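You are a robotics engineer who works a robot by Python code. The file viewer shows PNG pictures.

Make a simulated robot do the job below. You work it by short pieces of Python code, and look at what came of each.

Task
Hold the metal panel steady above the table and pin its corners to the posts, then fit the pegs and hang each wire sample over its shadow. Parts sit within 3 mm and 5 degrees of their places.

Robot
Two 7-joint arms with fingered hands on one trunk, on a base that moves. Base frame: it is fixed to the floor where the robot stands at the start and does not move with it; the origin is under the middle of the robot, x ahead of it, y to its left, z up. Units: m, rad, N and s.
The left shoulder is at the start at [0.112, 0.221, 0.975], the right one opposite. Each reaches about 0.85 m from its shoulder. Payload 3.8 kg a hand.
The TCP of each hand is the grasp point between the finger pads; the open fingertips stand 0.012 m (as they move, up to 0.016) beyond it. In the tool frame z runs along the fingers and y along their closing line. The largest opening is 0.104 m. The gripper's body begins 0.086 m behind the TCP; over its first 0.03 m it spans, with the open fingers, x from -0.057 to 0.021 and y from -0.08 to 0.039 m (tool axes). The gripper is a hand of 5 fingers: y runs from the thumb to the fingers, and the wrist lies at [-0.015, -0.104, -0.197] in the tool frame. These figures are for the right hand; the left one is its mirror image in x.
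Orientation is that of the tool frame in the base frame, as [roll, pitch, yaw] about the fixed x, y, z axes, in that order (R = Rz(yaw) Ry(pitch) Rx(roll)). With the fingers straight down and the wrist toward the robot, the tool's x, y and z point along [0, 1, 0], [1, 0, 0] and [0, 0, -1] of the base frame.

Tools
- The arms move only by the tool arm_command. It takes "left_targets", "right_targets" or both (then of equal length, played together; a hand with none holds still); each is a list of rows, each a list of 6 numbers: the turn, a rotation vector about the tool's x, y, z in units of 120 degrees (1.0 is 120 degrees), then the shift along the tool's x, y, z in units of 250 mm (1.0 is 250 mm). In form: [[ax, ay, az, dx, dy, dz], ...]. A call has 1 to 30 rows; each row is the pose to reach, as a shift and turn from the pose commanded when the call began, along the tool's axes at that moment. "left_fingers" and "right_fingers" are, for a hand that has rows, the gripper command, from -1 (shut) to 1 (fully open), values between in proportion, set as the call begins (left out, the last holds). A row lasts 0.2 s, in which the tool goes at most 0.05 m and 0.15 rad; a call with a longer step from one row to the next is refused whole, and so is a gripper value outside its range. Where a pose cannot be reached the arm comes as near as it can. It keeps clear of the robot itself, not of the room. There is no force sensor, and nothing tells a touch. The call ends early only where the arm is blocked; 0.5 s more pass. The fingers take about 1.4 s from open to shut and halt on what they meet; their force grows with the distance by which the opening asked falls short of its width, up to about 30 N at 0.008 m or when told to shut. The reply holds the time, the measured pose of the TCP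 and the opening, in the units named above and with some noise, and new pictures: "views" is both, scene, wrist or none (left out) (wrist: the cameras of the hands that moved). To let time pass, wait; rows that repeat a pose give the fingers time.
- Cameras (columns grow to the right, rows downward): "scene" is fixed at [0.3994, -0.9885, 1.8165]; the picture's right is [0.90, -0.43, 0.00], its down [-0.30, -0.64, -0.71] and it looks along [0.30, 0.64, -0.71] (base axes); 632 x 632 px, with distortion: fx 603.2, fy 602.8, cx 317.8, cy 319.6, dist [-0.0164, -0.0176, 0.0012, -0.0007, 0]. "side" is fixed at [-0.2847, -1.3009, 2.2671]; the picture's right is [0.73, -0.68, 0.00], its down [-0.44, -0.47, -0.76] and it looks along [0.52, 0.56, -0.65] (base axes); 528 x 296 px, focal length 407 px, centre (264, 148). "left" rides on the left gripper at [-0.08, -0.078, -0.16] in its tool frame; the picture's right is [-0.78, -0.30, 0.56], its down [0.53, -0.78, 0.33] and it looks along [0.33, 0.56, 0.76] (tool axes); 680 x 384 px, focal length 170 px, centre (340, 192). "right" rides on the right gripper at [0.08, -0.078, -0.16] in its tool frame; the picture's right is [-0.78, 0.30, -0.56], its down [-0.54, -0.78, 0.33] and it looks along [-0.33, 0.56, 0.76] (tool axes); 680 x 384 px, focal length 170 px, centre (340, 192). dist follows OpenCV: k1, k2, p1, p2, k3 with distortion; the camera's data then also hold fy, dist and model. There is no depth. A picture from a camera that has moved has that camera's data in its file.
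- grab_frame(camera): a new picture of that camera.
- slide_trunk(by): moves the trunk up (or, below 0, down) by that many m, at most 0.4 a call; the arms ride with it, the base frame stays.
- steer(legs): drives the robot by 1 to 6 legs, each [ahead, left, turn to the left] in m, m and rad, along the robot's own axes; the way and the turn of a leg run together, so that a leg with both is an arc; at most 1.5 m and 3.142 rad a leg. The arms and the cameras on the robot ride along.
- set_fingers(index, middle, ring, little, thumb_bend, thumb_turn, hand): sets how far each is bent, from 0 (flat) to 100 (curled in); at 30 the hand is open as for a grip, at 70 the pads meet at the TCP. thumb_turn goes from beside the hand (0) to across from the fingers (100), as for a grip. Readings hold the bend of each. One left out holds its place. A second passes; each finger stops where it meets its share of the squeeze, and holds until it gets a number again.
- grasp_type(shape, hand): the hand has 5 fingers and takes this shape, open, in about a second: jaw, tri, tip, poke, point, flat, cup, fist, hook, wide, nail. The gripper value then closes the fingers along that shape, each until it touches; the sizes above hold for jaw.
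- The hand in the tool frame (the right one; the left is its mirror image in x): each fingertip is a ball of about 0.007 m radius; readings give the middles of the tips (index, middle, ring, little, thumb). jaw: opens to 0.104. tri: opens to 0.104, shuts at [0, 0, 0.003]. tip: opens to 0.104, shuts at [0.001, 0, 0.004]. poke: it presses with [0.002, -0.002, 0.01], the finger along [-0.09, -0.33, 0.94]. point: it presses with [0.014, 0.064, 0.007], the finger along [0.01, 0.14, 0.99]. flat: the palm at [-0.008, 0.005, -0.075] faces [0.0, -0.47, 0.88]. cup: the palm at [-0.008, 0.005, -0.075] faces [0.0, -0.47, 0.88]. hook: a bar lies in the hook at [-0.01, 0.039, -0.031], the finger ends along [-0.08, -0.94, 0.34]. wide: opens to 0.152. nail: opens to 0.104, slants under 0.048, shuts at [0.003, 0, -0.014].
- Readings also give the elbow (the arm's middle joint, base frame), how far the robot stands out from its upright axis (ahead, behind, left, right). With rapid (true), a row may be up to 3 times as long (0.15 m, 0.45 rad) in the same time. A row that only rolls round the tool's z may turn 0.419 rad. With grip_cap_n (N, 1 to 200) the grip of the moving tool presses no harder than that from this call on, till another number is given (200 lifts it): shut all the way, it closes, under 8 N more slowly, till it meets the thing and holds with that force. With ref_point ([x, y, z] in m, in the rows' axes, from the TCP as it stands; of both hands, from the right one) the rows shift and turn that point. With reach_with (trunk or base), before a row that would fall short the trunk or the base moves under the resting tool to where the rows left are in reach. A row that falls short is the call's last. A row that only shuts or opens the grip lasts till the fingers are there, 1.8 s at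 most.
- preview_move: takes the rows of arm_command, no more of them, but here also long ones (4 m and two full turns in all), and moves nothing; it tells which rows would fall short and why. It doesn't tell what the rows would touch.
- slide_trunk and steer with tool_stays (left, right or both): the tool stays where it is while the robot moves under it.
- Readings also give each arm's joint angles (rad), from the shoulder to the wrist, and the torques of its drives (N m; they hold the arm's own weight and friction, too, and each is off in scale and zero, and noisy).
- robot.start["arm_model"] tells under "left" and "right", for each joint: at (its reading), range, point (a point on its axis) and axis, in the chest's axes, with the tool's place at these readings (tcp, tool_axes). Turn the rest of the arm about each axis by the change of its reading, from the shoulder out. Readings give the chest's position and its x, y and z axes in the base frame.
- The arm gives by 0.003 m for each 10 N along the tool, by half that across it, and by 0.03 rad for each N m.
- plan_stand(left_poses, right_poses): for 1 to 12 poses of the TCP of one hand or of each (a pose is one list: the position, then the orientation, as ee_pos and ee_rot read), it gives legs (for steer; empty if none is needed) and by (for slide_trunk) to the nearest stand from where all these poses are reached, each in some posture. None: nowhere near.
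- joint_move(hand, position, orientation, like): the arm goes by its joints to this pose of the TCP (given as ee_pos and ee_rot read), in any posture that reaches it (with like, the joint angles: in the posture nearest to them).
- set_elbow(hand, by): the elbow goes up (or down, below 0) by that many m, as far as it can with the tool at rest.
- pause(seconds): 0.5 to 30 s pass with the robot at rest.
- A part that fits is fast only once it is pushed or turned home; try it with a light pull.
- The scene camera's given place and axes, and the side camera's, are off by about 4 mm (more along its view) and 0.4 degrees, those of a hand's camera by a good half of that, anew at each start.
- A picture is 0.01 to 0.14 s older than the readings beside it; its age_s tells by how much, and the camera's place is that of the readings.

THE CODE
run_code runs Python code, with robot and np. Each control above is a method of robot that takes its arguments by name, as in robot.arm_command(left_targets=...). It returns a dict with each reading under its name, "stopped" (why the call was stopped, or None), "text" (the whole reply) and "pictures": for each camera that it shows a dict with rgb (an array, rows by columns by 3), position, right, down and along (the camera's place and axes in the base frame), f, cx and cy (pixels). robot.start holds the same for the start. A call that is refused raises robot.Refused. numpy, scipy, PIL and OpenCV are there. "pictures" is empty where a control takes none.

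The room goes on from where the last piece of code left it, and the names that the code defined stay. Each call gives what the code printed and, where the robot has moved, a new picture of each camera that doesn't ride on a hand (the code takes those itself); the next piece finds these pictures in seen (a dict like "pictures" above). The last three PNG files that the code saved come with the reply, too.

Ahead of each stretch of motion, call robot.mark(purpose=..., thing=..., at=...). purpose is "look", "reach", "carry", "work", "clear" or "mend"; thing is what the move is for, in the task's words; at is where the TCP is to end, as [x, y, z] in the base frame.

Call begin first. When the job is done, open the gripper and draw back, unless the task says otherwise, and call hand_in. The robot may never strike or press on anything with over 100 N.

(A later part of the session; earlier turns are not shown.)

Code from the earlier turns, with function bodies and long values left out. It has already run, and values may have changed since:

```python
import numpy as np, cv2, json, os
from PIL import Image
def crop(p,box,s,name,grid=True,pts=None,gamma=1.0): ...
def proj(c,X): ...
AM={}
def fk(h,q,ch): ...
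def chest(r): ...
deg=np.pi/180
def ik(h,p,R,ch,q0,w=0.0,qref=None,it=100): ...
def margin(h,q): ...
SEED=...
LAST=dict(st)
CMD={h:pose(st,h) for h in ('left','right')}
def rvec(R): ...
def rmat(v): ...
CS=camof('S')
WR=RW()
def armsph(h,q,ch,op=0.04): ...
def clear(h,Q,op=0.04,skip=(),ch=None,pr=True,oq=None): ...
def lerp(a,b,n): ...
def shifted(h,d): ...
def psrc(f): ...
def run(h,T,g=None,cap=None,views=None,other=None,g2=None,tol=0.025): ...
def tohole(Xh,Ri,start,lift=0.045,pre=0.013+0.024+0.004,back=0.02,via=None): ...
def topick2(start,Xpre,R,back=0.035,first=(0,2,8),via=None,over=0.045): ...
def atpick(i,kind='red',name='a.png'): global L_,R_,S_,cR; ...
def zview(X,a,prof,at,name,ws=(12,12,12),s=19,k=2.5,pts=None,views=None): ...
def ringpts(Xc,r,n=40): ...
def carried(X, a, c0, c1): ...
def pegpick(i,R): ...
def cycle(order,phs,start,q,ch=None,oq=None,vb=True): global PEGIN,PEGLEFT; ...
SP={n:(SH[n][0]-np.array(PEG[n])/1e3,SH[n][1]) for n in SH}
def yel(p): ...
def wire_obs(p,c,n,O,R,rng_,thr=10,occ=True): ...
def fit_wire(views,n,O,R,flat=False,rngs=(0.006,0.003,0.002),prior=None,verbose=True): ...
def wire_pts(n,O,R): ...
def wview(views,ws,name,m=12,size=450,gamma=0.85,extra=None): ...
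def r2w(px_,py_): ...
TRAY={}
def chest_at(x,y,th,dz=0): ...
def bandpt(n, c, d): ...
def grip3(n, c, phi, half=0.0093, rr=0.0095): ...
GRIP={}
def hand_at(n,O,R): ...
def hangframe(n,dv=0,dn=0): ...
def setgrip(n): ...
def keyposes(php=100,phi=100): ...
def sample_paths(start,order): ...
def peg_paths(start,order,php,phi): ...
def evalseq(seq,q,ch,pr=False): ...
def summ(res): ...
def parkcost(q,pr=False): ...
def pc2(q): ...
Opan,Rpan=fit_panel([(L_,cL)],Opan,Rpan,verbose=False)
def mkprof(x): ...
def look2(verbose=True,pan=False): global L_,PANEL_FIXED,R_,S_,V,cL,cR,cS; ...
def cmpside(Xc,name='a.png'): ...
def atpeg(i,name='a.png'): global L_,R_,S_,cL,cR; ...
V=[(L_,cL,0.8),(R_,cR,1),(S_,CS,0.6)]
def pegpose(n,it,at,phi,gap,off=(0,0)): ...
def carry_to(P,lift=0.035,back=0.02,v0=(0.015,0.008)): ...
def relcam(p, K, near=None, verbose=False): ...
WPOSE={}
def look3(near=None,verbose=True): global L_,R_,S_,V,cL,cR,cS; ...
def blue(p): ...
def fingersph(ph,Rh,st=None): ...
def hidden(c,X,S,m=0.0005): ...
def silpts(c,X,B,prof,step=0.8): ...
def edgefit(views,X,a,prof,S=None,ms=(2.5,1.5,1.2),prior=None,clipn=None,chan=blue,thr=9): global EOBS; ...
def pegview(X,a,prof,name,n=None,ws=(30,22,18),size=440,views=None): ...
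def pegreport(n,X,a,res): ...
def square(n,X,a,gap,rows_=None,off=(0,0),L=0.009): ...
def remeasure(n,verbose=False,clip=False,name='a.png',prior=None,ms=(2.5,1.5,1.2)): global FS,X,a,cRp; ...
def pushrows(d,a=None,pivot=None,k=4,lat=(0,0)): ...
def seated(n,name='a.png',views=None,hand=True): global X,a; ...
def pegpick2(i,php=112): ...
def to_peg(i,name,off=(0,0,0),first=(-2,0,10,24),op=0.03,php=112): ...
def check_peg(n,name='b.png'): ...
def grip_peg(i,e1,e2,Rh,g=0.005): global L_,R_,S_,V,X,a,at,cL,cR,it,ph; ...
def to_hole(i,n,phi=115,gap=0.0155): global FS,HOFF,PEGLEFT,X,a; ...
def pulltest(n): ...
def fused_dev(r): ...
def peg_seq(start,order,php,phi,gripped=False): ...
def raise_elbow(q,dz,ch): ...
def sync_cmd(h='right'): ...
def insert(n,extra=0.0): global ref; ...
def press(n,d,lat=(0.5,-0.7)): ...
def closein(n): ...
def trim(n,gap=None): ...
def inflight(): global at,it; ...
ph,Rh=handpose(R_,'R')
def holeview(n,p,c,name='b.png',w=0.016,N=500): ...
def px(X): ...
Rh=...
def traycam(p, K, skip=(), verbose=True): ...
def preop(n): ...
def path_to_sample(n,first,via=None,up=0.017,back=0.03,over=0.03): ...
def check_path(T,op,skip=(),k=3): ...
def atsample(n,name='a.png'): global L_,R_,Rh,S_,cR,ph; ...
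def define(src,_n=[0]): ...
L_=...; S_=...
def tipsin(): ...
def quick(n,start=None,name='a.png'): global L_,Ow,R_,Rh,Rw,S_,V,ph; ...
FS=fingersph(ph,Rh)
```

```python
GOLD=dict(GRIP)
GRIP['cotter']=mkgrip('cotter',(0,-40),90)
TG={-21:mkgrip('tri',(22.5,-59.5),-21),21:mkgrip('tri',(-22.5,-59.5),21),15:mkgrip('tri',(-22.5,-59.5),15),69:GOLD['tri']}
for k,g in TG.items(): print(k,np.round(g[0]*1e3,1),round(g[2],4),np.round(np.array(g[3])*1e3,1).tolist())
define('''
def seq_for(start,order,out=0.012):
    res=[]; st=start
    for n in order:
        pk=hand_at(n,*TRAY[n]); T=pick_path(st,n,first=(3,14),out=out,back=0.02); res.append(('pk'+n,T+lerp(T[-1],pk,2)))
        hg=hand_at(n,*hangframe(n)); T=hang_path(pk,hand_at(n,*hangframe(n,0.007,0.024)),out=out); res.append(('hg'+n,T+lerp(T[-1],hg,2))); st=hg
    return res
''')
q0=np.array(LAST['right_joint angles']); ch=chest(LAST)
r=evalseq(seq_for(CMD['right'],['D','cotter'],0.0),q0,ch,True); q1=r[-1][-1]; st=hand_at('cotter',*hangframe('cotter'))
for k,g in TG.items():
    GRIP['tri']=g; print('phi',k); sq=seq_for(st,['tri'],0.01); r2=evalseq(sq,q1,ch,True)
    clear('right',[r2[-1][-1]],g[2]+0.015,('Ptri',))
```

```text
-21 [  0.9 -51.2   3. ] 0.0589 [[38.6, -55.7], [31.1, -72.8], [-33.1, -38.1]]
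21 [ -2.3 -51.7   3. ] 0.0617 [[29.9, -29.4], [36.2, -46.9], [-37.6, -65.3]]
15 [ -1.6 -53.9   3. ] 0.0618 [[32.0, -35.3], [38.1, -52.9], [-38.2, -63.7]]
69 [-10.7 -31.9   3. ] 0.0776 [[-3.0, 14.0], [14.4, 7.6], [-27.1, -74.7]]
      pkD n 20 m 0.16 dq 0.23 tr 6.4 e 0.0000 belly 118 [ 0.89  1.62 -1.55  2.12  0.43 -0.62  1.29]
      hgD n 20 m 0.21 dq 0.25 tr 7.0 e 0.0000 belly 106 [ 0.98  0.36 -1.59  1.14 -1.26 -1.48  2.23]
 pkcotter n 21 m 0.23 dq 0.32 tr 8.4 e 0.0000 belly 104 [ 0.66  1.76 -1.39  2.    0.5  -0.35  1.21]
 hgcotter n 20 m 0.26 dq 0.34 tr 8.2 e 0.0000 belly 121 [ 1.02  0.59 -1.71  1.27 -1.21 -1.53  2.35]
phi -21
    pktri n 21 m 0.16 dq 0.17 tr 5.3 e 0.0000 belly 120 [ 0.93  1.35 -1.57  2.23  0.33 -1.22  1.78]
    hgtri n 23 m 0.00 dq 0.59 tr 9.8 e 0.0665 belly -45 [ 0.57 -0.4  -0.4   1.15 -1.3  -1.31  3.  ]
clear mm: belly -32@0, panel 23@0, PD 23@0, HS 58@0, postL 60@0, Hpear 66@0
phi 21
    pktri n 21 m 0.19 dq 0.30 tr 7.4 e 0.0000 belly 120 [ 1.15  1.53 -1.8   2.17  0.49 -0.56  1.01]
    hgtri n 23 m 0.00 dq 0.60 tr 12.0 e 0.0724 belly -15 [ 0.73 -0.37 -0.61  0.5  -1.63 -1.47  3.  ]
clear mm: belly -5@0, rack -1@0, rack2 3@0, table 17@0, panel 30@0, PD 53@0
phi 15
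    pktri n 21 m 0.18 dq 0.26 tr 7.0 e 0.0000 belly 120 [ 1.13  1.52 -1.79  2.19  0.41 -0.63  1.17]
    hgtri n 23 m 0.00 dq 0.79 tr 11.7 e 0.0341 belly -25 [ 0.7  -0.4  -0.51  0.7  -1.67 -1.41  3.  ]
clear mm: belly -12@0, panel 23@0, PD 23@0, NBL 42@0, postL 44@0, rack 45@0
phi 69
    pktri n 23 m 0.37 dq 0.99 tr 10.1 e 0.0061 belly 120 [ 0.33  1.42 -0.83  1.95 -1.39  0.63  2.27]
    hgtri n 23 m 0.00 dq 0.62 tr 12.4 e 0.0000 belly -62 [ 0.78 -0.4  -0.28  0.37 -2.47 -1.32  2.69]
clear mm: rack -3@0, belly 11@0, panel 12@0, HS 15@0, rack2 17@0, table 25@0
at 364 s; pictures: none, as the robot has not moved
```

```python
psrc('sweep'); print(SEED['right'])
rng=np.random.default_rng(0); lo,hi=AM['right']['rng'].T
define('''
def allsol(p,R,ch,N=120,op=0.07,skip=('Ptri',),seed=0):
    rng=np.random.default_rng(seed); lo,hi=AM['right']['rng'].T; out=[]
    for k in range(N):
        s=np.array([rng.uniform(0.2,1.8),rng.uniform(0,1.7),rng.uniform(-2.3,-0.6),rng.uniform(1,2.1),rng.uniform(-2.7,2.7),rng.uniform(-1.8,1.8),rng.uniform(-2.9,2.9)])
        q,e=ik('right',p,R,ch,s,it=40)
        if e<2e-4 and margin('right',q)>0.12 and not any(np.abs(q-o[0]).max()<0.22 for o in out):
            c=clear('right',[q],op,skip,ch,pr=False)
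            if c>-0.001: out.append((q,c))
    return out
''')
SOL={}
for k in (-21,21,69):
    GRIP['tri']=TG[k]; pk=hand_at('tri',*TRAY['tri']); hg=hand_at('tri',*hangframe('tri'))
    SOL[k]=(allsol(*pk,ch,60),allsol(*hg,ch,60)); print('phi',k)
    for lab,S in zip(('pick','hang'),SOL[k]):
        for q,c in sorted(S,key=lambda a:(np.sign(a[0][5]),np.sign(a[0][4]),a[0][2])): print('  ',lab,np.round(q,2),'m %.2f c %.0f'%(margin('right',q),c*1e3),'el',np.round(fk('right',q,ch)[2][3],2))
```

```text
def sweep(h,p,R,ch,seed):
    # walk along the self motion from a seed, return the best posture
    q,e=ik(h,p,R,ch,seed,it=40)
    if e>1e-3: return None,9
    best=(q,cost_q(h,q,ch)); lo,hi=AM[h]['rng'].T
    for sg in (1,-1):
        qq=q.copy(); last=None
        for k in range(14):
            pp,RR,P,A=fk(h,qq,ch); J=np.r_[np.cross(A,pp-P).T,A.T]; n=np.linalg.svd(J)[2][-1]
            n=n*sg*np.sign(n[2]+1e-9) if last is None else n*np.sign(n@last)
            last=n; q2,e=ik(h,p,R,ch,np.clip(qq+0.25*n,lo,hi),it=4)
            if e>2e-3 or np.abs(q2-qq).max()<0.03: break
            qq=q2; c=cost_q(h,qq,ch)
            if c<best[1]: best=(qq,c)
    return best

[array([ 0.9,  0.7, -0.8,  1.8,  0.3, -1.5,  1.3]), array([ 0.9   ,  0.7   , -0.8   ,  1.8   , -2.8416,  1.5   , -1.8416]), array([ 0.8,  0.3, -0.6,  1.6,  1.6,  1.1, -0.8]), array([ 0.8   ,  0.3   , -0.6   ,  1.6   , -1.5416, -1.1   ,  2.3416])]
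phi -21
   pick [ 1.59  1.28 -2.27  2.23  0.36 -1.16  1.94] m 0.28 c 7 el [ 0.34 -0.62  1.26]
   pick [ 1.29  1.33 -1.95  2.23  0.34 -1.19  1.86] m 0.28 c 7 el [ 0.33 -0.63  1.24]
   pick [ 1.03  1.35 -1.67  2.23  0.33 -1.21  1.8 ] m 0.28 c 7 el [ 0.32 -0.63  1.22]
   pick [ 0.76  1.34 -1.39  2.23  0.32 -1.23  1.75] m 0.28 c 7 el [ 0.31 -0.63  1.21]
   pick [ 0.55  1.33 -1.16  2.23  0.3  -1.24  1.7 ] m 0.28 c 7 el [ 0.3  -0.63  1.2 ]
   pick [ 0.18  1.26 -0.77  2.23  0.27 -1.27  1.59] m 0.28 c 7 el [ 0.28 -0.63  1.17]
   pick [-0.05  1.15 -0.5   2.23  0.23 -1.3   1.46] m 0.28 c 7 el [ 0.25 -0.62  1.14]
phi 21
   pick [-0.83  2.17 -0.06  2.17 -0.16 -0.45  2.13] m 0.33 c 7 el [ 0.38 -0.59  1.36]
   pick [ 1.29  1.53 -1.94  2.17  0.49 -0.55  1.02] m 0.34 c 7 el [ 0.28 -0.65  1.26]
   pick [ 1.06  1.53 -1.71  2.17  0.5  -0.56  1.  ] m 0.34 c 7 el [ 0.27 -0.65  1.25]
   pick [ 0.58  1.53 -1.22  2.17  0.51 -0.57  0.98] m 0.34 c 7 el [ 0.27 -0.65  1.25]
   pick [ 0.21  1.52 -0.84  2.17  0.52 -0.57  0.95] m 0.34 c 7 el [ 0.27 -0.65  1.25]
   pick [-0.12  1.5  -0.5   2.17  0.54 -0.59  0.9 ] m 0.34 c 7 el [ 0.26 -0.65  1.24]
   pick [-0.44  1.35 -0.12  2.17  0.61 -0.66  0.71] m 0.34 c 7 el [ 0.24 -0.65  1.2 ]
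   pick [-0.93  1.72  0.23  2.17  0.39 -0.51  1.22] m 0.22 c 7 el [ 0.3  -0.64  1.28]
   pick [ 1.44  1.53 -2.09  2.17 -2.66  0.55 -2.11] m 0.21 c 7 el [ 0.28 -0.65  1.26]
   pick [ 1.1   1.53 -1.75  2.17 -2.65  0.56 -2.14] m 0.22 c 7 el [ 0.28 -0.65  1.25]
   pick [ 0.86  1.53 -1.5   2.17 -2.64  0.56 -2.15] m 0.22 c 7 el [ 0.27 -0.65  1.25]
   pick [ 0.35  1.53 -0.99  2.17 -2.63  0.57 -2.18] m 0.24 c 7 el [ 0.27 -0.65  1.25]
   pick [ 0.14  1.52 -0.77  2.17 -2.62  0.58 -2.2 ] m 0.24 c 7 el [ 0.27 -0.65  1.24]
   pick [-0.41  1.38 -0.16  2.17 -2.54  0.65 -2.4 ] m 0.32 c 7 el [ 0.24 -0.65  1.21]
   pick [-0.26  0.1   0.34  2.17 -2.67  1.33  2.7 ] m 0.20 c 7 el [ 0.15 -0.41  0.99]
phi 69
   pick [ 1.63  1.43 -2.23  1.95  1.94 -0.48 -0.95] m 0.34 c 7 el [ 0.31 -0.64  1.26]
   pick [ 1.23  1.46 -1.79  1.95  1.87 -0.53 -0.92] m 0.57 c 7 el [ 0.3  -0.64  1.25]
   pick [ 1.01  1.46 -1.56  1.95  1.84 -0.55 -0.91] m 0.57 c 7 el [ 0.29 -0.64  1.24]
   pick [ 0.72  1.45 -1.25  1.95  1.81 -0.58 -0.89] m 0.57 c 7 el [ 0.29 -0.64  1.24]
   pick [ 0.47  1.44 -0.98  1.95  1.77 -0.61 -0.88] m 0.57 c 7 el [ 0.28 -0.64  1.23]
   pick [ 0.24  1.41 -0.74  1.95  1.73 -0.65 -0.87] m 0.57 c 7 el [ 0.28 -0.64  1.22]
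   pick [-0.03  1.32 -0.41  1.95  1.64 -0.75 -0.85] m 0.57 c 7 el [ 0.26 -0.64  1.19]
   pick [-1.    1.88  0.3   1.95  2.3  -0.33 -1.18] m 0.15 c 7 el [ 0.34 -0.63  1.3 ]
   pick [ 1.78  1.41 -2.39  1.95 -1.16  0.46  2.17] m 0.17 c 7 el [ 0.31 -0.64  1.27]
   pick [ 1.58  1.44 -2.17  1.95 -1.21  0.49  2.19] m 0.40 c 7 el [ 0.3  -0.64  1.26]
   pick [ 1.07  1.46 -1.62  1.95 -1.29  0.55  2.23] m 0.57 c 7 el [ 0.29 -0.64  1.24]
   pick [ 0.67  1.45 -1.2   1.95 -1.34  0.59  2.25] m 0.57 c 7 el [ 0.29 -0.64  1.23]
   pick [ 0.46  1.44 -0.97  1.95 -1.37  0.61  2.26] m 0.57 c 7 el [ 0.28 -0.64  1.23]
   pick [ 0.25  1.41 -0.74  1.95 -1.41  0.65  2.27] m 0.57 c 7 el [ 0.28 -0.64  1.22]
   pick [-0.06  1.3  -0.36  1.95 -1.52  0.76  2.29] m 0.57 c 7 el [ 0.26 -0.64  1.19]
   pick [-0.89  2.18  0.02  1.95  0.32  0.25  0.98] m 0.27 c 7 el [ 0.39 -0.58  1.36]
at 364 s; pictures: none, as the robot has not moved
```

```python
for k in (69,21,-21):
    GRIP['tri']=TG[k]; hg=hand_at('tri',*hangframe('tri')); print('phi',k,np.round(hg[0],3))
    for s in ([1.0,0.36,-1.6,1.14,-1.26,-1.48,2.23],[1.0,0.36,-1.6,1.14,1.88,1.48,-0.9],[0.6,0.1,-1.0,1.14,1.4,1.2,-0.5],[1.5,0.3,-2.3,1.1,2.2,1.7,-0.5]):
        q,e=ik('right',*hg,ch,np.array(s),it=60); print('  ',np.round(q,2),'e %.4f m %.2f'%(e,margin('right',q)),'el',np.round(fk('right',q,ch)[2][3],2),end=' '); clear('right',[q],TG[k][2]+0.01,('Ptri',))
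```

```text
phi 69 [ 0.818 -0.07   1.059]
   [ 0.97 -0.25 -1.48  0.37 -1.19 -1.53  2.64] e 0.0000 m 0.15 el [ 0.41 -0.24  1.12] clear mm: rack -4@0, panel 12@0, rack2 17@0, HS 17@0, table 24@0, NBL 32@0
   [ 0.97 -0.25 -1.48  0.37  1.95  1.53 -0.5 ] e 0.0000 m 0.15 el [ 0.41 -0.24  1.12] clear mm: rack -4@0, panel 12@0, rack2 17@0, HS 17@0, table 24@0, NBL 32@0
   [ 0.86 -0.29 -0.93  0.37  1.36  1.42 -0.51] e 0.0000 m 0.11 el [ 0.4  -0.23  1.11] clear mm: rack -5@0, panel 12@0, rack2 17@0, HS 17@0, belly 22@0, table 23@0
   [ 1.08 -0.27 -2.01  0.37  2.51  1.6  -0.44] e 0.0000 m 0.13 el [ 0.42 -0.23  1.13] clear mm: rack -3@0, panel 12@0, HS 17@0, rack2 17@0, table 25@0, NBL 32@0
phi 21 [ 0.817 -0.079  1.039]
   [ 0.78 -0.31 -0.87  0.51 -1.35 -1.52  3.  ] e 0.0753 m 0.00 el [ 0.39 -0.23  1.09] clear mm: rack -2@0, rack2 3@0, belly 7@0, table 17@0, panel 28@0, PD 55@0
   [ 1.03 -0.4  -1.18  0.03  2.17  1.53  0.18] e 0.0976 m 0.00 el [ 0.41 -0.2   1.15] clear mm: panel -6@0, rack 6@0, rack2 26@0, PD 30@0, belly 32@0, table 34@0
   [ 1.05 -0.4  -1.57  0.25  2.56  1.59  0.13] e 0.0147 m 0.00 el [ 0.4  -0.2   1.14] clear mm: panel 18@0, rack 24@0, belly 30@0, PD 31@0, NBL 32@0, rack2 37@0
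   [ 1.05 -0.4  -1.67  0.03  2.67  1.54  0.19] e 0.0978 m 0.00 el [ 0.4  -0.2   1.14] clear mm: panel -7@0, rack 9@0, rack2 29@0, PD 30@0, belly 30@0, table 37@0
phi -21 [ 0.817 -0.082  1.04 ]
   [ 0.57 -0.4  -0.4   1.15 -1.3  -1.31  3.  ] e 0.0665 m 0.00 el [ 0.34 -0.22  1.06] clear mm: belly -32@0, PD 23@0, panel 23@0, HS 57@0, postL 62@0, Hpear 66@0
   [ 0.98 -0.37 -0.93  0.5   2.35  1.51  0.45] e 0.0000 m 0.03 el [ 0.41 -0.21  1.14] clear mm: panel 12@0, postL 30@0, belly 33@0, NBL 45@0, PD 58@0, rack 85@0
   [ 0.95 -0.4  -0.77  0.5   2.17  1.48  0.42] e 0.0000 m 0.00 el [ 0.4  -0.2   1.14] clear mm: panel 12@0, belly 26@0, postL 30@0, NBL 45@0, PD 58@0, rack 85@0
   [ 1.11 -0.32 -1.37  0.5   2.83  1.57  0.55] e 0.0000 m 0.03 el [ 0.43 -0.22  1.16] clear mm: panel 12@0, postL 30@0, NBL 45@0, belly 58@0, PD 58@0, HS 86@0
at 364 s; pictures: none, as the robot has not moved
```

```python
for (lab,*_,q) in r:
    print(lab,np.round(q,2),end=' '); clear('right',[q],0.085,('PD','Pcotter'))
    if lab.startswith('hg'):
        p,R,P,A=fk('right',q,ch); print('   wrist',np.round(P[5],3),'j6 axis',np.round(A[5],2),'P4',np.round(P[4],3),'P6',np.round(P[6],3))
print(np.round(AM['right']['point'],3) if 'point' in AM['right'] else AM['right'].keys())
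q=np.array(LAST['right_joint angles']); S,nh=armsph('right',q,ch,0.104)
im=crop(S_,(150,170,370,390),4,None); 
for s in S:
    u=proj(CS,s[:3]); d=(s[:3]-CS['t'])@CS['R'][:,2]; cv2.circle(im,(int((u[0]-150+.5)*4),int((u[1]-170+.5)*4)),int(603*s[3]/d*4),(255,255,0),1)
im0=crop(S_,(150,170,370,390),4,None)
Image.fromarray(np.hstack([im0,im])).save('a.png')
Image.fromarray(L_['rgb']).resize((1360,768),Image.BICUBIC).save('b.png')
```

```text
pkD [ 0.89  1.62 -1.55  2.12  0.43 -0.62  1.29] clear mm: table 7@0, belly 164@0, rack 166@0, rack2 169@0, NBR 217@0, postR 219@0
hgD [ 0.98  0.36 -1.59  1.14 -1.26 -1.48  2.23] clear mm: rack -0@0, Hpear 6@0, HS 10@0, panel 12@0, rack2 26@0, table 28@0
   wrist [ 0.616 -0.178  0.958] j6 axis [-0.45  0.63  0.63] P4 [ 0.511 -0.349  1.054] P6 [ 0.66  -0.18   0.991]
pkcotter [ 0.66  1.76 -1.39  2.    0.5  -0.35  1.21] clear mm: table 7@0, belly 171@0, rack2 243@0, rack 253@0, NBR 279@0, postR 281@0
hgcotter [ 1.02  0.59 -1.71  1.27 -1.21 -1.53  2.35] clear mm: rack 0@0, panel 12@0, Hoval 14@0, Hpear 19@0, table 21@0, rack2 23@0
   wrist [ 0.612 -0.268  0.948] j6 axis [-0.4   0.72  0.57] P4 [ 0.504 -0.422  1.067] P6 [ 0.656 -0.269  0.981]
dict_keys(['at', 'rng', 'pt', 'ax', 'tcp', 'R'])
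at 364 s; pictures: a.png, b.png
```

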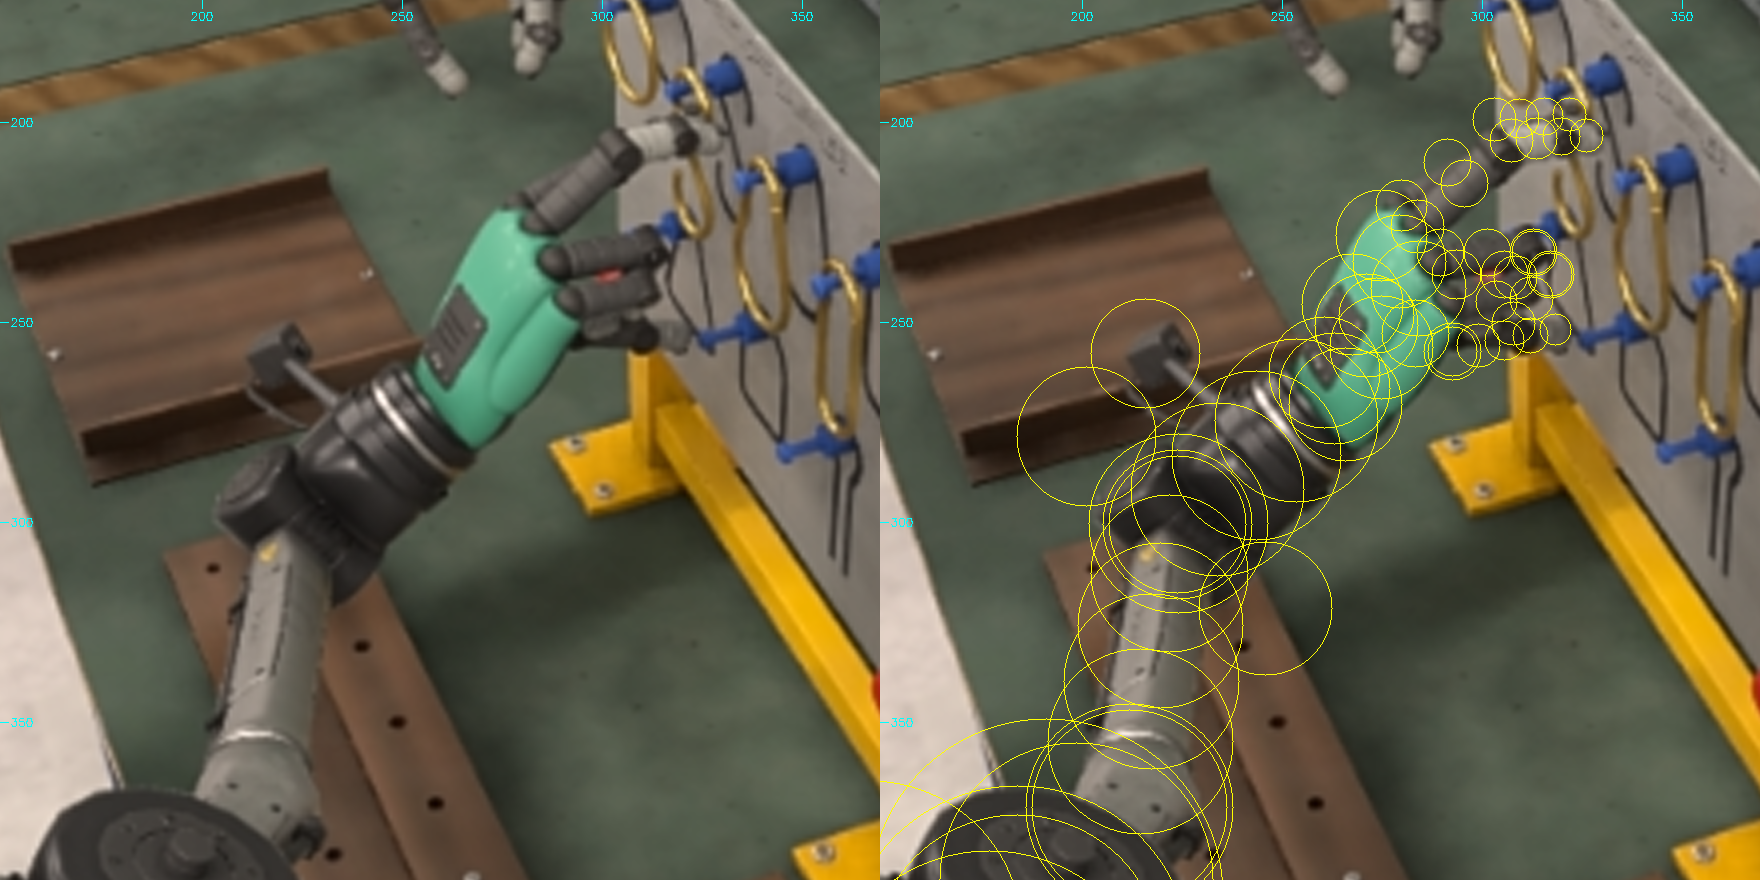

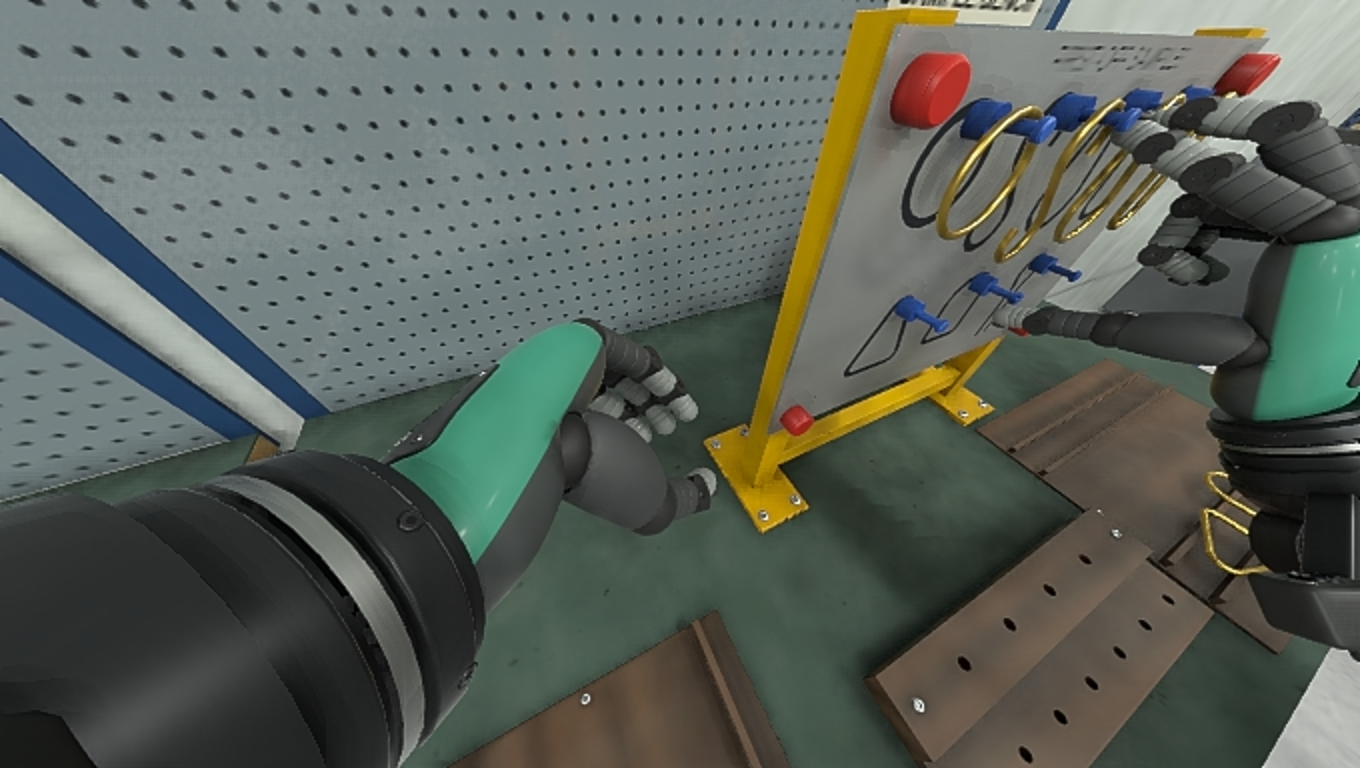

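```python
define('''
def armsph(h,q,ch,op=0.04):
    p,R,P,A=fk(h,q,ch); H=handsph(h,op); S=[np.c_[p+H[:,:3]@R.T,H[:,3]]]
    def seg(a,b,r0,r1,n): t=np.linspace(0,1,n)[:,None]; S.append(np.c_[a+(b-a)*t,r0+(r1-r0)*t])
    seg(P[5]-A[5]*0.028,P[5]+A[5]*0.028,.03,.03,3); seg(P[4],P[5],.038,.035,6); seg(P[3],P[4],.06,.04,3); seg(P[3]-A[3]*0.03,P[3]+A[3]*0.03,.06,.06,2); seg(P[2],P[3],.055,.05,5)
    return np.concatenate(S),len(H)
def chest_after(dx,dy,dth,dz=0,ch=None):
    ch=ch or chest(LAST); b=np.array(LAST['robot x, y, heading']); c=np.array([b[0],b[1],0]); Rz=rmat(np.array([0,0,dth]))
    return (c+[dx,dy,dz]+Rz@(ch[0]-c),Rz@ch[1])
''')
TG[10]=mkgrip('tri',(-22.5,-59.5),10)
for (dx,dy,dth) in ((0,0.08,0),(0,0.14,0),(0,0.2,0),(0,0.1,0.15),(0,0,0.3)):
    c2=chest_after(dx,dy,dth); print('base',dx,dy,dth)
    for k in (15,-21):
        GRIP['tri']=TG[k]; hg=hand_at('tri',*hangframe('tri')); pk=hand_at('tri',*TRAY['tri'])
        for lab,P_,s in (('pick',pk,[1.0,1.5,-1.6,2.1,0.45,-0.6,1.1]),('hangN',hg,[0.7,0.1,-1.0,1.14,-1.4,-1.3,2.8]),('hangF',hg,[0.8,0.1,-1.0,1.14,2.0,1.4,0.1])):
            q,e=ik('right',*P_,c2,np.array(s),it=60)
            if e<1e-3: print('  ',k,lab,np.round(q,2),'m %.2f'%margin('right',q),'el',np.round(fk('right',q,c2)[2][3],2),end=' '); clear('right',[q],0.07,('Ptri',),c2)
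            else: print('  ',k,lab,'no')
```

```text
base 0 0.08 0
   15 pick [ 0.96  1.68 -1.63  2.09  0.61 -0.41  0.92] m 0.43 el [ 0.24 -0.58  1.28] clear mm: table 7@0, rack 84@0, rack2 86@0, belly 166@0, NBR 205@0, postR 210@0
   15 hangN no
   15 hangF [ 0.8  -0.09 -1.    0.8   2.01  1.57 -0.02] m 0.31 el [ 0.41 -0.21  1.08] clear mm: panel 12@0, NBL 22@0, postL 26@0, PD 40@0, rack 50@0, belly 50@0
   -21 pick [ 0.95  1.56 -1.61  2.19  0.35 -0.97  1.7 ] m 0.33 el [ 0.27 -0.57  1.26] clear mm: table 7@0, rack2 90@0, rack 110@0, belly 162@0, NBR 208@0, postR 212@0
   -21 hangN no
   -21 hangF [ 0.74 -0.09 -0.79  1.04  2.22  1.52  0.23] m 0.31 el [ 0.4  -0.21  1.07] clear mm: panel 12@0, postL 29@0, belly 44@0, NBL 45@0, PD 58@0, HS 86@0
base 0 0.14 0
   15 pick [ 0.83  1.75 -1.52  1.97  0.93 -0.25  0.58] m 0.55 el [ 0.23 -0.52  1.29] clear mm: table 7@0, rack 84@0, rack2 86@0, belly 169@0, NBR 205@0, postR 210@0
   15 hangN no
   15 hangF [ 0.72  0.11 -0.98  1.06  2.03  1.55 -0.08] m 0.45 el [ 0.4  -0.21  1.06] clear mm: panel 12@0, NBL 22@0, postL 26@0, PD 40@0, rack 50@0, HS 61@0
   -21 pick [ 0.95  1.67 -1.62  2.11  0.39 -0.79  1.62] m 0.41 el [ 0.24 -0.52  1.28] clear mm: table 7@0, rack2 90@0, rack 110@0, belly 166@0, NBR 208@0, postR 212@0
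   -21 hangN no
   -21 hangF [ 0.65  0.08 -0.76  1.26  2.27  1.5   0.17] m 0.48 el [ 0.39 -0.2   1.05] clear mm: panel 12@0, postL 29@0, NBL 45@0, belly 56@0, PD 58@0, HS 86@0
base 0 0.2 0
   15 pick [ 0.52  1.78 -1.29  1.81  1.89 -0.13 -0.34] m 0.70 el [ 0.23 -0.46  1.31] clear mm: table 7@0, rack 84@0, rack2 86@0, belly 173@0, NBR 205@0, postR 210@0
   15 hangN [ 0.53  0.18 -0.7   1.23 -1.29 -1.38  3.  ] m 0.00 el [ 0.37 -0.18  1.03] clear mm: panel 12@0, NBL 22@0, postL 26@0, PD 40@0, rack 50@0, belly 57@0
   15 hangF [ 0.65  0.28 -0.94  1.23  2.06  1.52 -0.09] m 0.49 el [ 0.39 -0.2   1.06] clear mm: panel 12@0, NBL 22@0, postL 26@0, PD 40@0, rack 50@0, HS 61@0
   -21 pick [ 0.94  1.75 -1.63  1.99  0.46 -0.61  1.52] m 0.52 el [ 0.23 -0.46  1.29] clear mm: table 7@0, rack2 90@0, rack 110@0, belly 167@0, NBR 208@0, postR 212@0
   -21 hangN no
   -21 hangF [ 0.59  0.23 -0.72  1.41  2.33  1.47  0.14] m 0.53 el [ 0.38 -0.19  1.04] clear mm: panel 12@0, postL 29@0, NBL 45@0, PD 58@0, belly 68@0, HS 86@0
base 0 0.1 0.15
   15 pick [ 0.91  1.9  -1.72  2.12  0.36 -0.26  1.2 ] m 0.40 el [ 0.26 -0.55  1.32] clear mm: table 7@0, rack 84@0, rack2 86@0, belly 171@0, NBR 205@0, postR 210@0
   15 hangN [ 0.6   0.11 -0.76  1.12 -1.27 -1.57  3.  ] m 0.00 el [ 0.41 -0.22  1.04] clear mm: panel 12@0, NBL 22@0, postL 26@0, PD 40@0, rack 50@0, belly 55@0
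   15 hangF [ 0.68  0.18 -0.92  1.12  2.03  1.65 -0.11] m 0.35 el [ 0.43 -0.23  1.06] clear mm: panel 12@0, NBL 22@0, postL 26@0, PD 40@0, rack 50@0, HS 61@0
   -21 pick [ 0.91  1.8  -1.69  2.24  0.26 -0.85  1.85] m 0.27 el [ 0.29 -0.54  1.3 ] clear mm: table 7@0, rack2 90@0, rack 110@0, belly 169@0, NBR 208@0, postR 212@0
   -21 hangN no
   -21 hangF [ 0.62  0.14 -0.71  1.31  2.26  1.6   0.18] m 0.40 el [ 0.42 -0.23  1.05] clear mm: panel 12@0, postL 29@0, NBL 45@0, PD 58@0, belly 60@0, HS 86@0
base 0 0 0.3
   15 pick [ 0.88  1.91 -1.78  2.33  0.01 -0.54  1.64] m 0.18 el [ 0.33 -0.62  1.32] clear mm: table 7@0, rack 84@0, rack2 86@0, belly 170@0, NBR 205@0, postR 210@0
   15 hangN no
   15 hangF [ 0.77  0.04 -0.89  0.88  2.02  1.74 -0.07] m 0.26 el [ 0.45 -0.24  1.07] clear mm: panel 12@0, NBL 22@0, postL 26@0, PD 40@0, rack 50@0, HS 61@0
   -21 pick [ 0.88  1.73 -1.72  2.4   0.2  -1.14  2.07] m 0.12 el [ 0.37 -0.61  1.29] clear mm: table 7@0, rack2 90@0, rack 110@0, belly 168@0, NBR 208@0, postR 212@0
   -21 hangN no
   -21 hangF [ 0.71  0.02 -0.68  1.11  2.2   1.69  0.24] m 0.32 el [ 0.44 -0.25  1.06] clear mm: panel 12@0, postL 29@0, NBL 45@0, belly 56@0, PD 58@0, HS 86@0
at 364 s; pictures: none, as the robot has not moved
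```

```python
keep=WPOSE['S']
next_sample('S','D',first=(2,9),back=0.022,out=0.0); WPOSE['S']=keep
err,dR=atsample('D')
for n in ('ring','pear','oval'): check_hung(n,None)
check_hung('S')
```

```text
n 18 end [ 0.91  1.65 -1.53  2.16  0.49 -0.63  1.24] margin 0.16 maxdq 0.23 travel 6.1 min|j6| 0.63 err 0.0000 elbow [ 0.25 -0.66  1.28]
clear mm: table 24@12, Hpear 50@0, Pcotter 57@1, Hoval 62@1, Ppear 64@0, PD 69@0
every row is in reach
right fingertips at the last pose, as now bent (base frame): [[0.629, -0.465, 0.893], [0.631, -0.483, 0.892], [0.565, -0.5, 0.952], [0.565, -0.511, 0.959], [0.512, -0.476, 0.895]
right [ 0.5727 -0.4753  0.8965] [-3.14  -0.001  1.588] open 0.0835  dev mm [-0.9  0.1  0.3] mrad [ 1.  2. -3.]
   q [0.862, 1.655, -1.477, 2.161, 0.489, -0.634, 1.248] tau [5.91, 6.89, 6.25, 0.69, -0.48, 0.09, -0.03] bend [38.0, 38.0, 95.0, 96.0, 38.0, 98.0]
t 368.1 base [0.1546, -0.1506, 0.134] chest [0.1353, -0.1517, 1.28] [0.9907, 0.1327, -0.0317]
traycam R [23, 109, 97] [ 0.6 -0.3 -0.4 -1.9 -1.5 -1. ] res 0.10
D n [98] res px 0.08 vs tray [ 0.   0.1 -0.1] yaw 0.2
to go (cam) [  2.4   0.1 -16.7] (fused) [  0.9  -0.6 -17.7] turn [-1. -1.  7.]
tips [[8.6, 49.3, 4.3], [-9.3, 48.9, 4.3], [0.0, -49.7, 2.9]]
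ring n [93, 61] res 0.18 bias [-0.08  0.23] sd twist 0.3 top wire vs rest (u,v,n) [ 1.9 -0.7 -0.2] turn deg [ 0.4  1.7 -0. ]
   vs shadow: mean [ 1.7 -0.4 -0.4] max 2.1
pear n [136, 119] res 0.16 bias [-0.11  0.19] sd twist 0.3 top wire vs rest (u,v,n) [0.5 0.3 0.3] turn deg [0.6 0.8 0.1]
   vs shadow: mean [ 0.2  0.2 -0.1] max 0.8
oval n [74, 101] res 0.11 bias [-0.09  0.15] sd twist 0.5 top wire vs rest (u,v,n) [ 0.2 -1.8  0.9] turn deg [0.1 1.4 0.2]
   vs shadow: mean [ 1.1 -2.4  0.8] max 3.0
S n [94, 92] res 0.16 bias [-0.12  0.22] sd twist 0.5 top wire vs rest (u,v,n) [ 0.7 -0.4  0.9] turn deg [0.  4.7 0.3]
   vs shadow: mean [ 1.3 -0.5  0.9] max 2.8
at 368 s; pictures: scene, side, a.png, b.png
```

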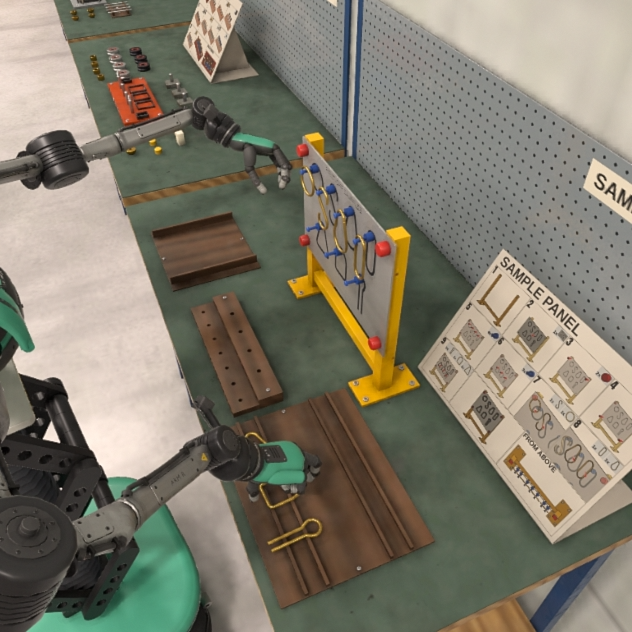

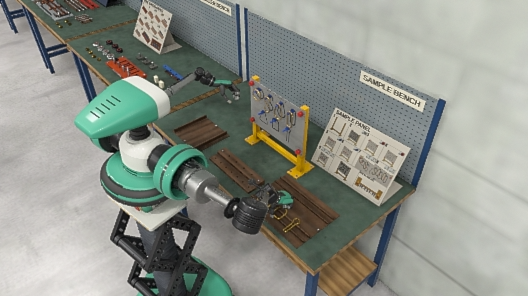

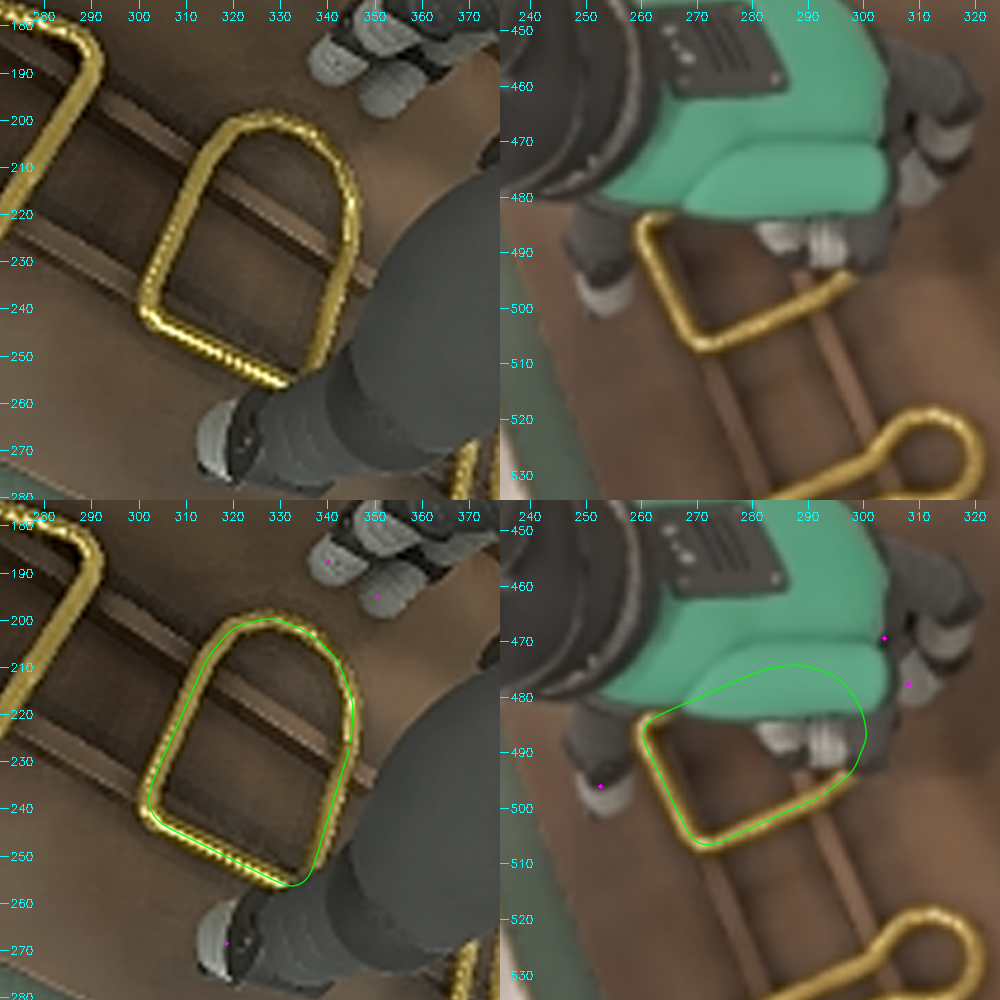

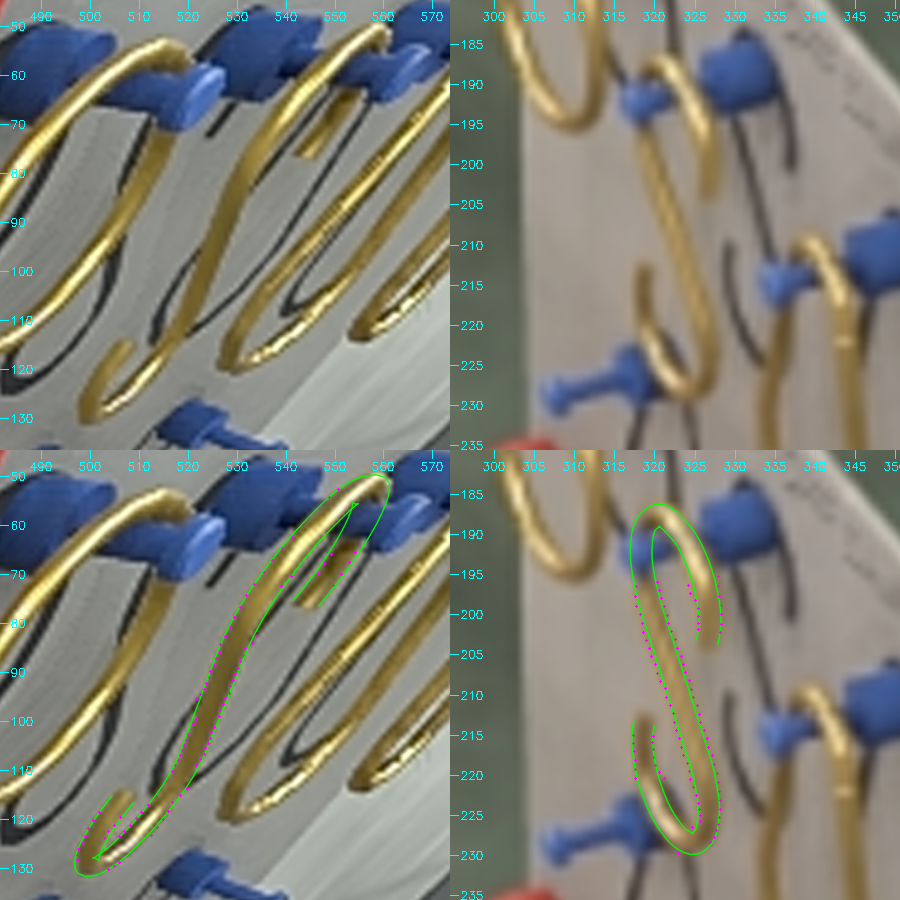

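```python
descend('D',err,dR,dz=-0.0006); close_on('D',cap=8)
```

```text
F [0.1 2.3 1.8] 0.0835 [38.0, 38.0, 95.0, 96.0, 38.0, 98.0]
right [ 0.5732 -0.4759  0.8792] [-3.141 -0.002  1.596] open 0.0647  dev mm [-2.4 -0.5  0.5] mrad [ 3.  2. -2.]
   q [0.841, 1.618, -1.496, 2.115, 0.433, -0.607, 1.283] tau [6.24, 7.41, 6.19, 1.0, -0.43, 0.17, -0.06] bend [45.0, 46.0, 98.0, 99.0, 45.0, 99.0]
t 370.3 base [0.1546, -0.1506, 0.134] chest [0.1354, -0.1517, 1.28] [0.9906, 0.1327, -0.0318]
tips [[10.0, 38.3, 4.5], [-9.0, 37.9, 4.4], [0.3, -39.8, 3.8]]
traycam R [34, 109] [ 0.3  0.7  0.2 -1.9 -0.3 -0.5] res 0.12
D n [79, 37] res px 0.08 vs tray [ 0.2 -0.3  0.1] turn deg [ 1.3  0.4 -0. ]
tips in sample [[-9.5, 7.9, -3.0], [9.5, 7.6, -2.5], [0.6, -70.1, -2.5]] dist [6.3 5.9 9. ]
at 370 s; pictures: scene, side, a.png
```

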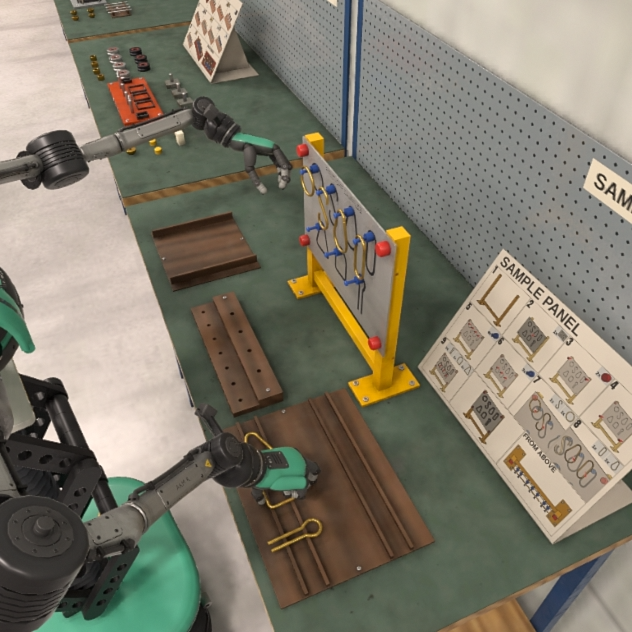

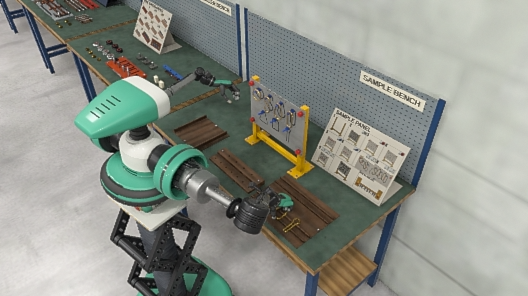

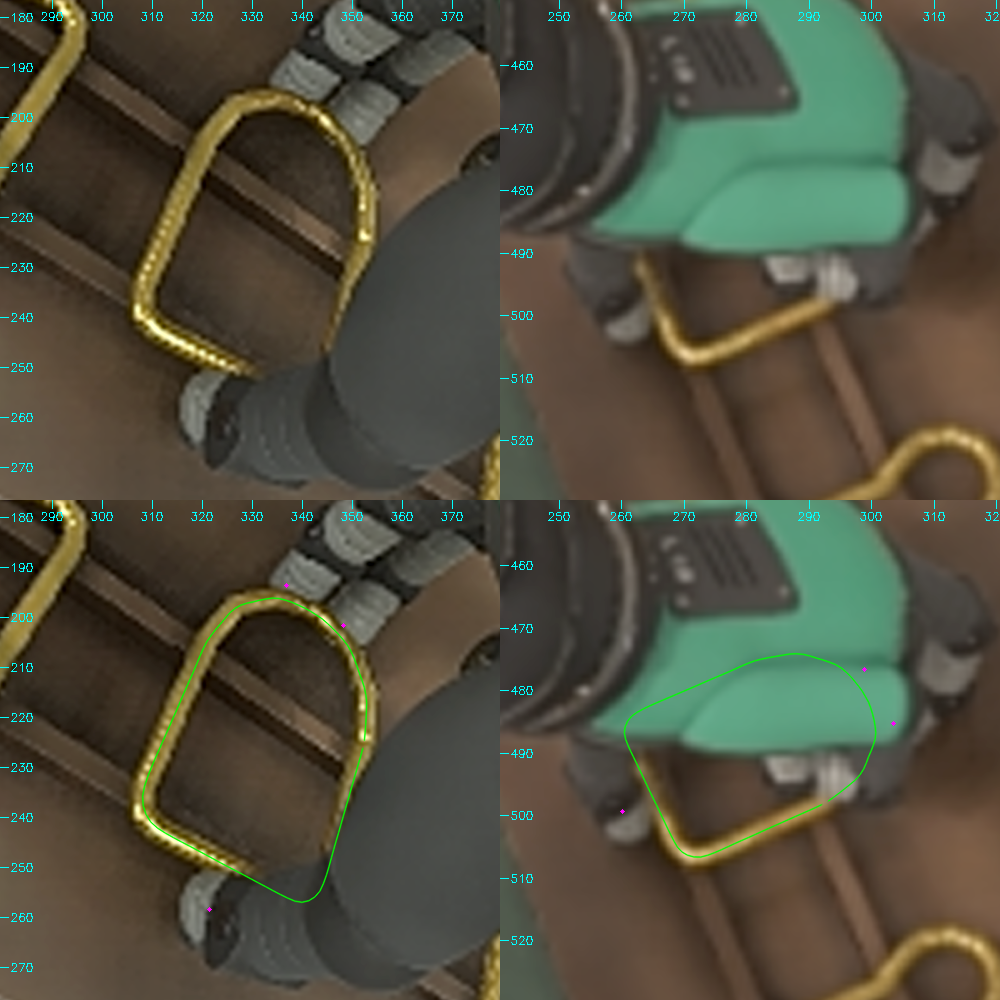

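```python
lift('D'); HOFF=np.array([1.0,-3.0,-1.0]); T=carry('D',go=False,out=0.005)
```

```text
[[10.0, 38.3, 4.5], [-9.0, 37.9, 4.4], [0.9, -41.0, 2.9]]
D n [75] res px 0.08 in hand [ 0.1 31.   3.1] moved [-0.4  0.7  1.5] turned [-2.6 -2.2 -1.2] vs plan [-2.3 -0.9 -0.9]
 n 16 end [ 0.93  0.45 -1.54  1.34 -1.26 -1.47  2.13] margin 0.21 maxdq 0.25 travel 6.3 min|j6| 0.64 err 0.0000 elbow [ 0.43 -0.44  1.11]
clear mm: PD 11@15, Hpear 18@15, HS 20@15, panel 38@15, rack 38@15, table 42@0
every row is in reach
right fingertips at the last pose, as now bent (base frame): [[0.792, -0.161, 1.11], [0.791, -0.179, 1.109], [0.72, -0.192, 1.068], [0.715, -0.204, 1.067], [0.787, -0.168, 1.03]]
wire clear mm: PD 13@15, Hpear 29@15, HS 31@15, panel 45@15, table 46@0
at 371 s; pictures: scene, side, a.png
```

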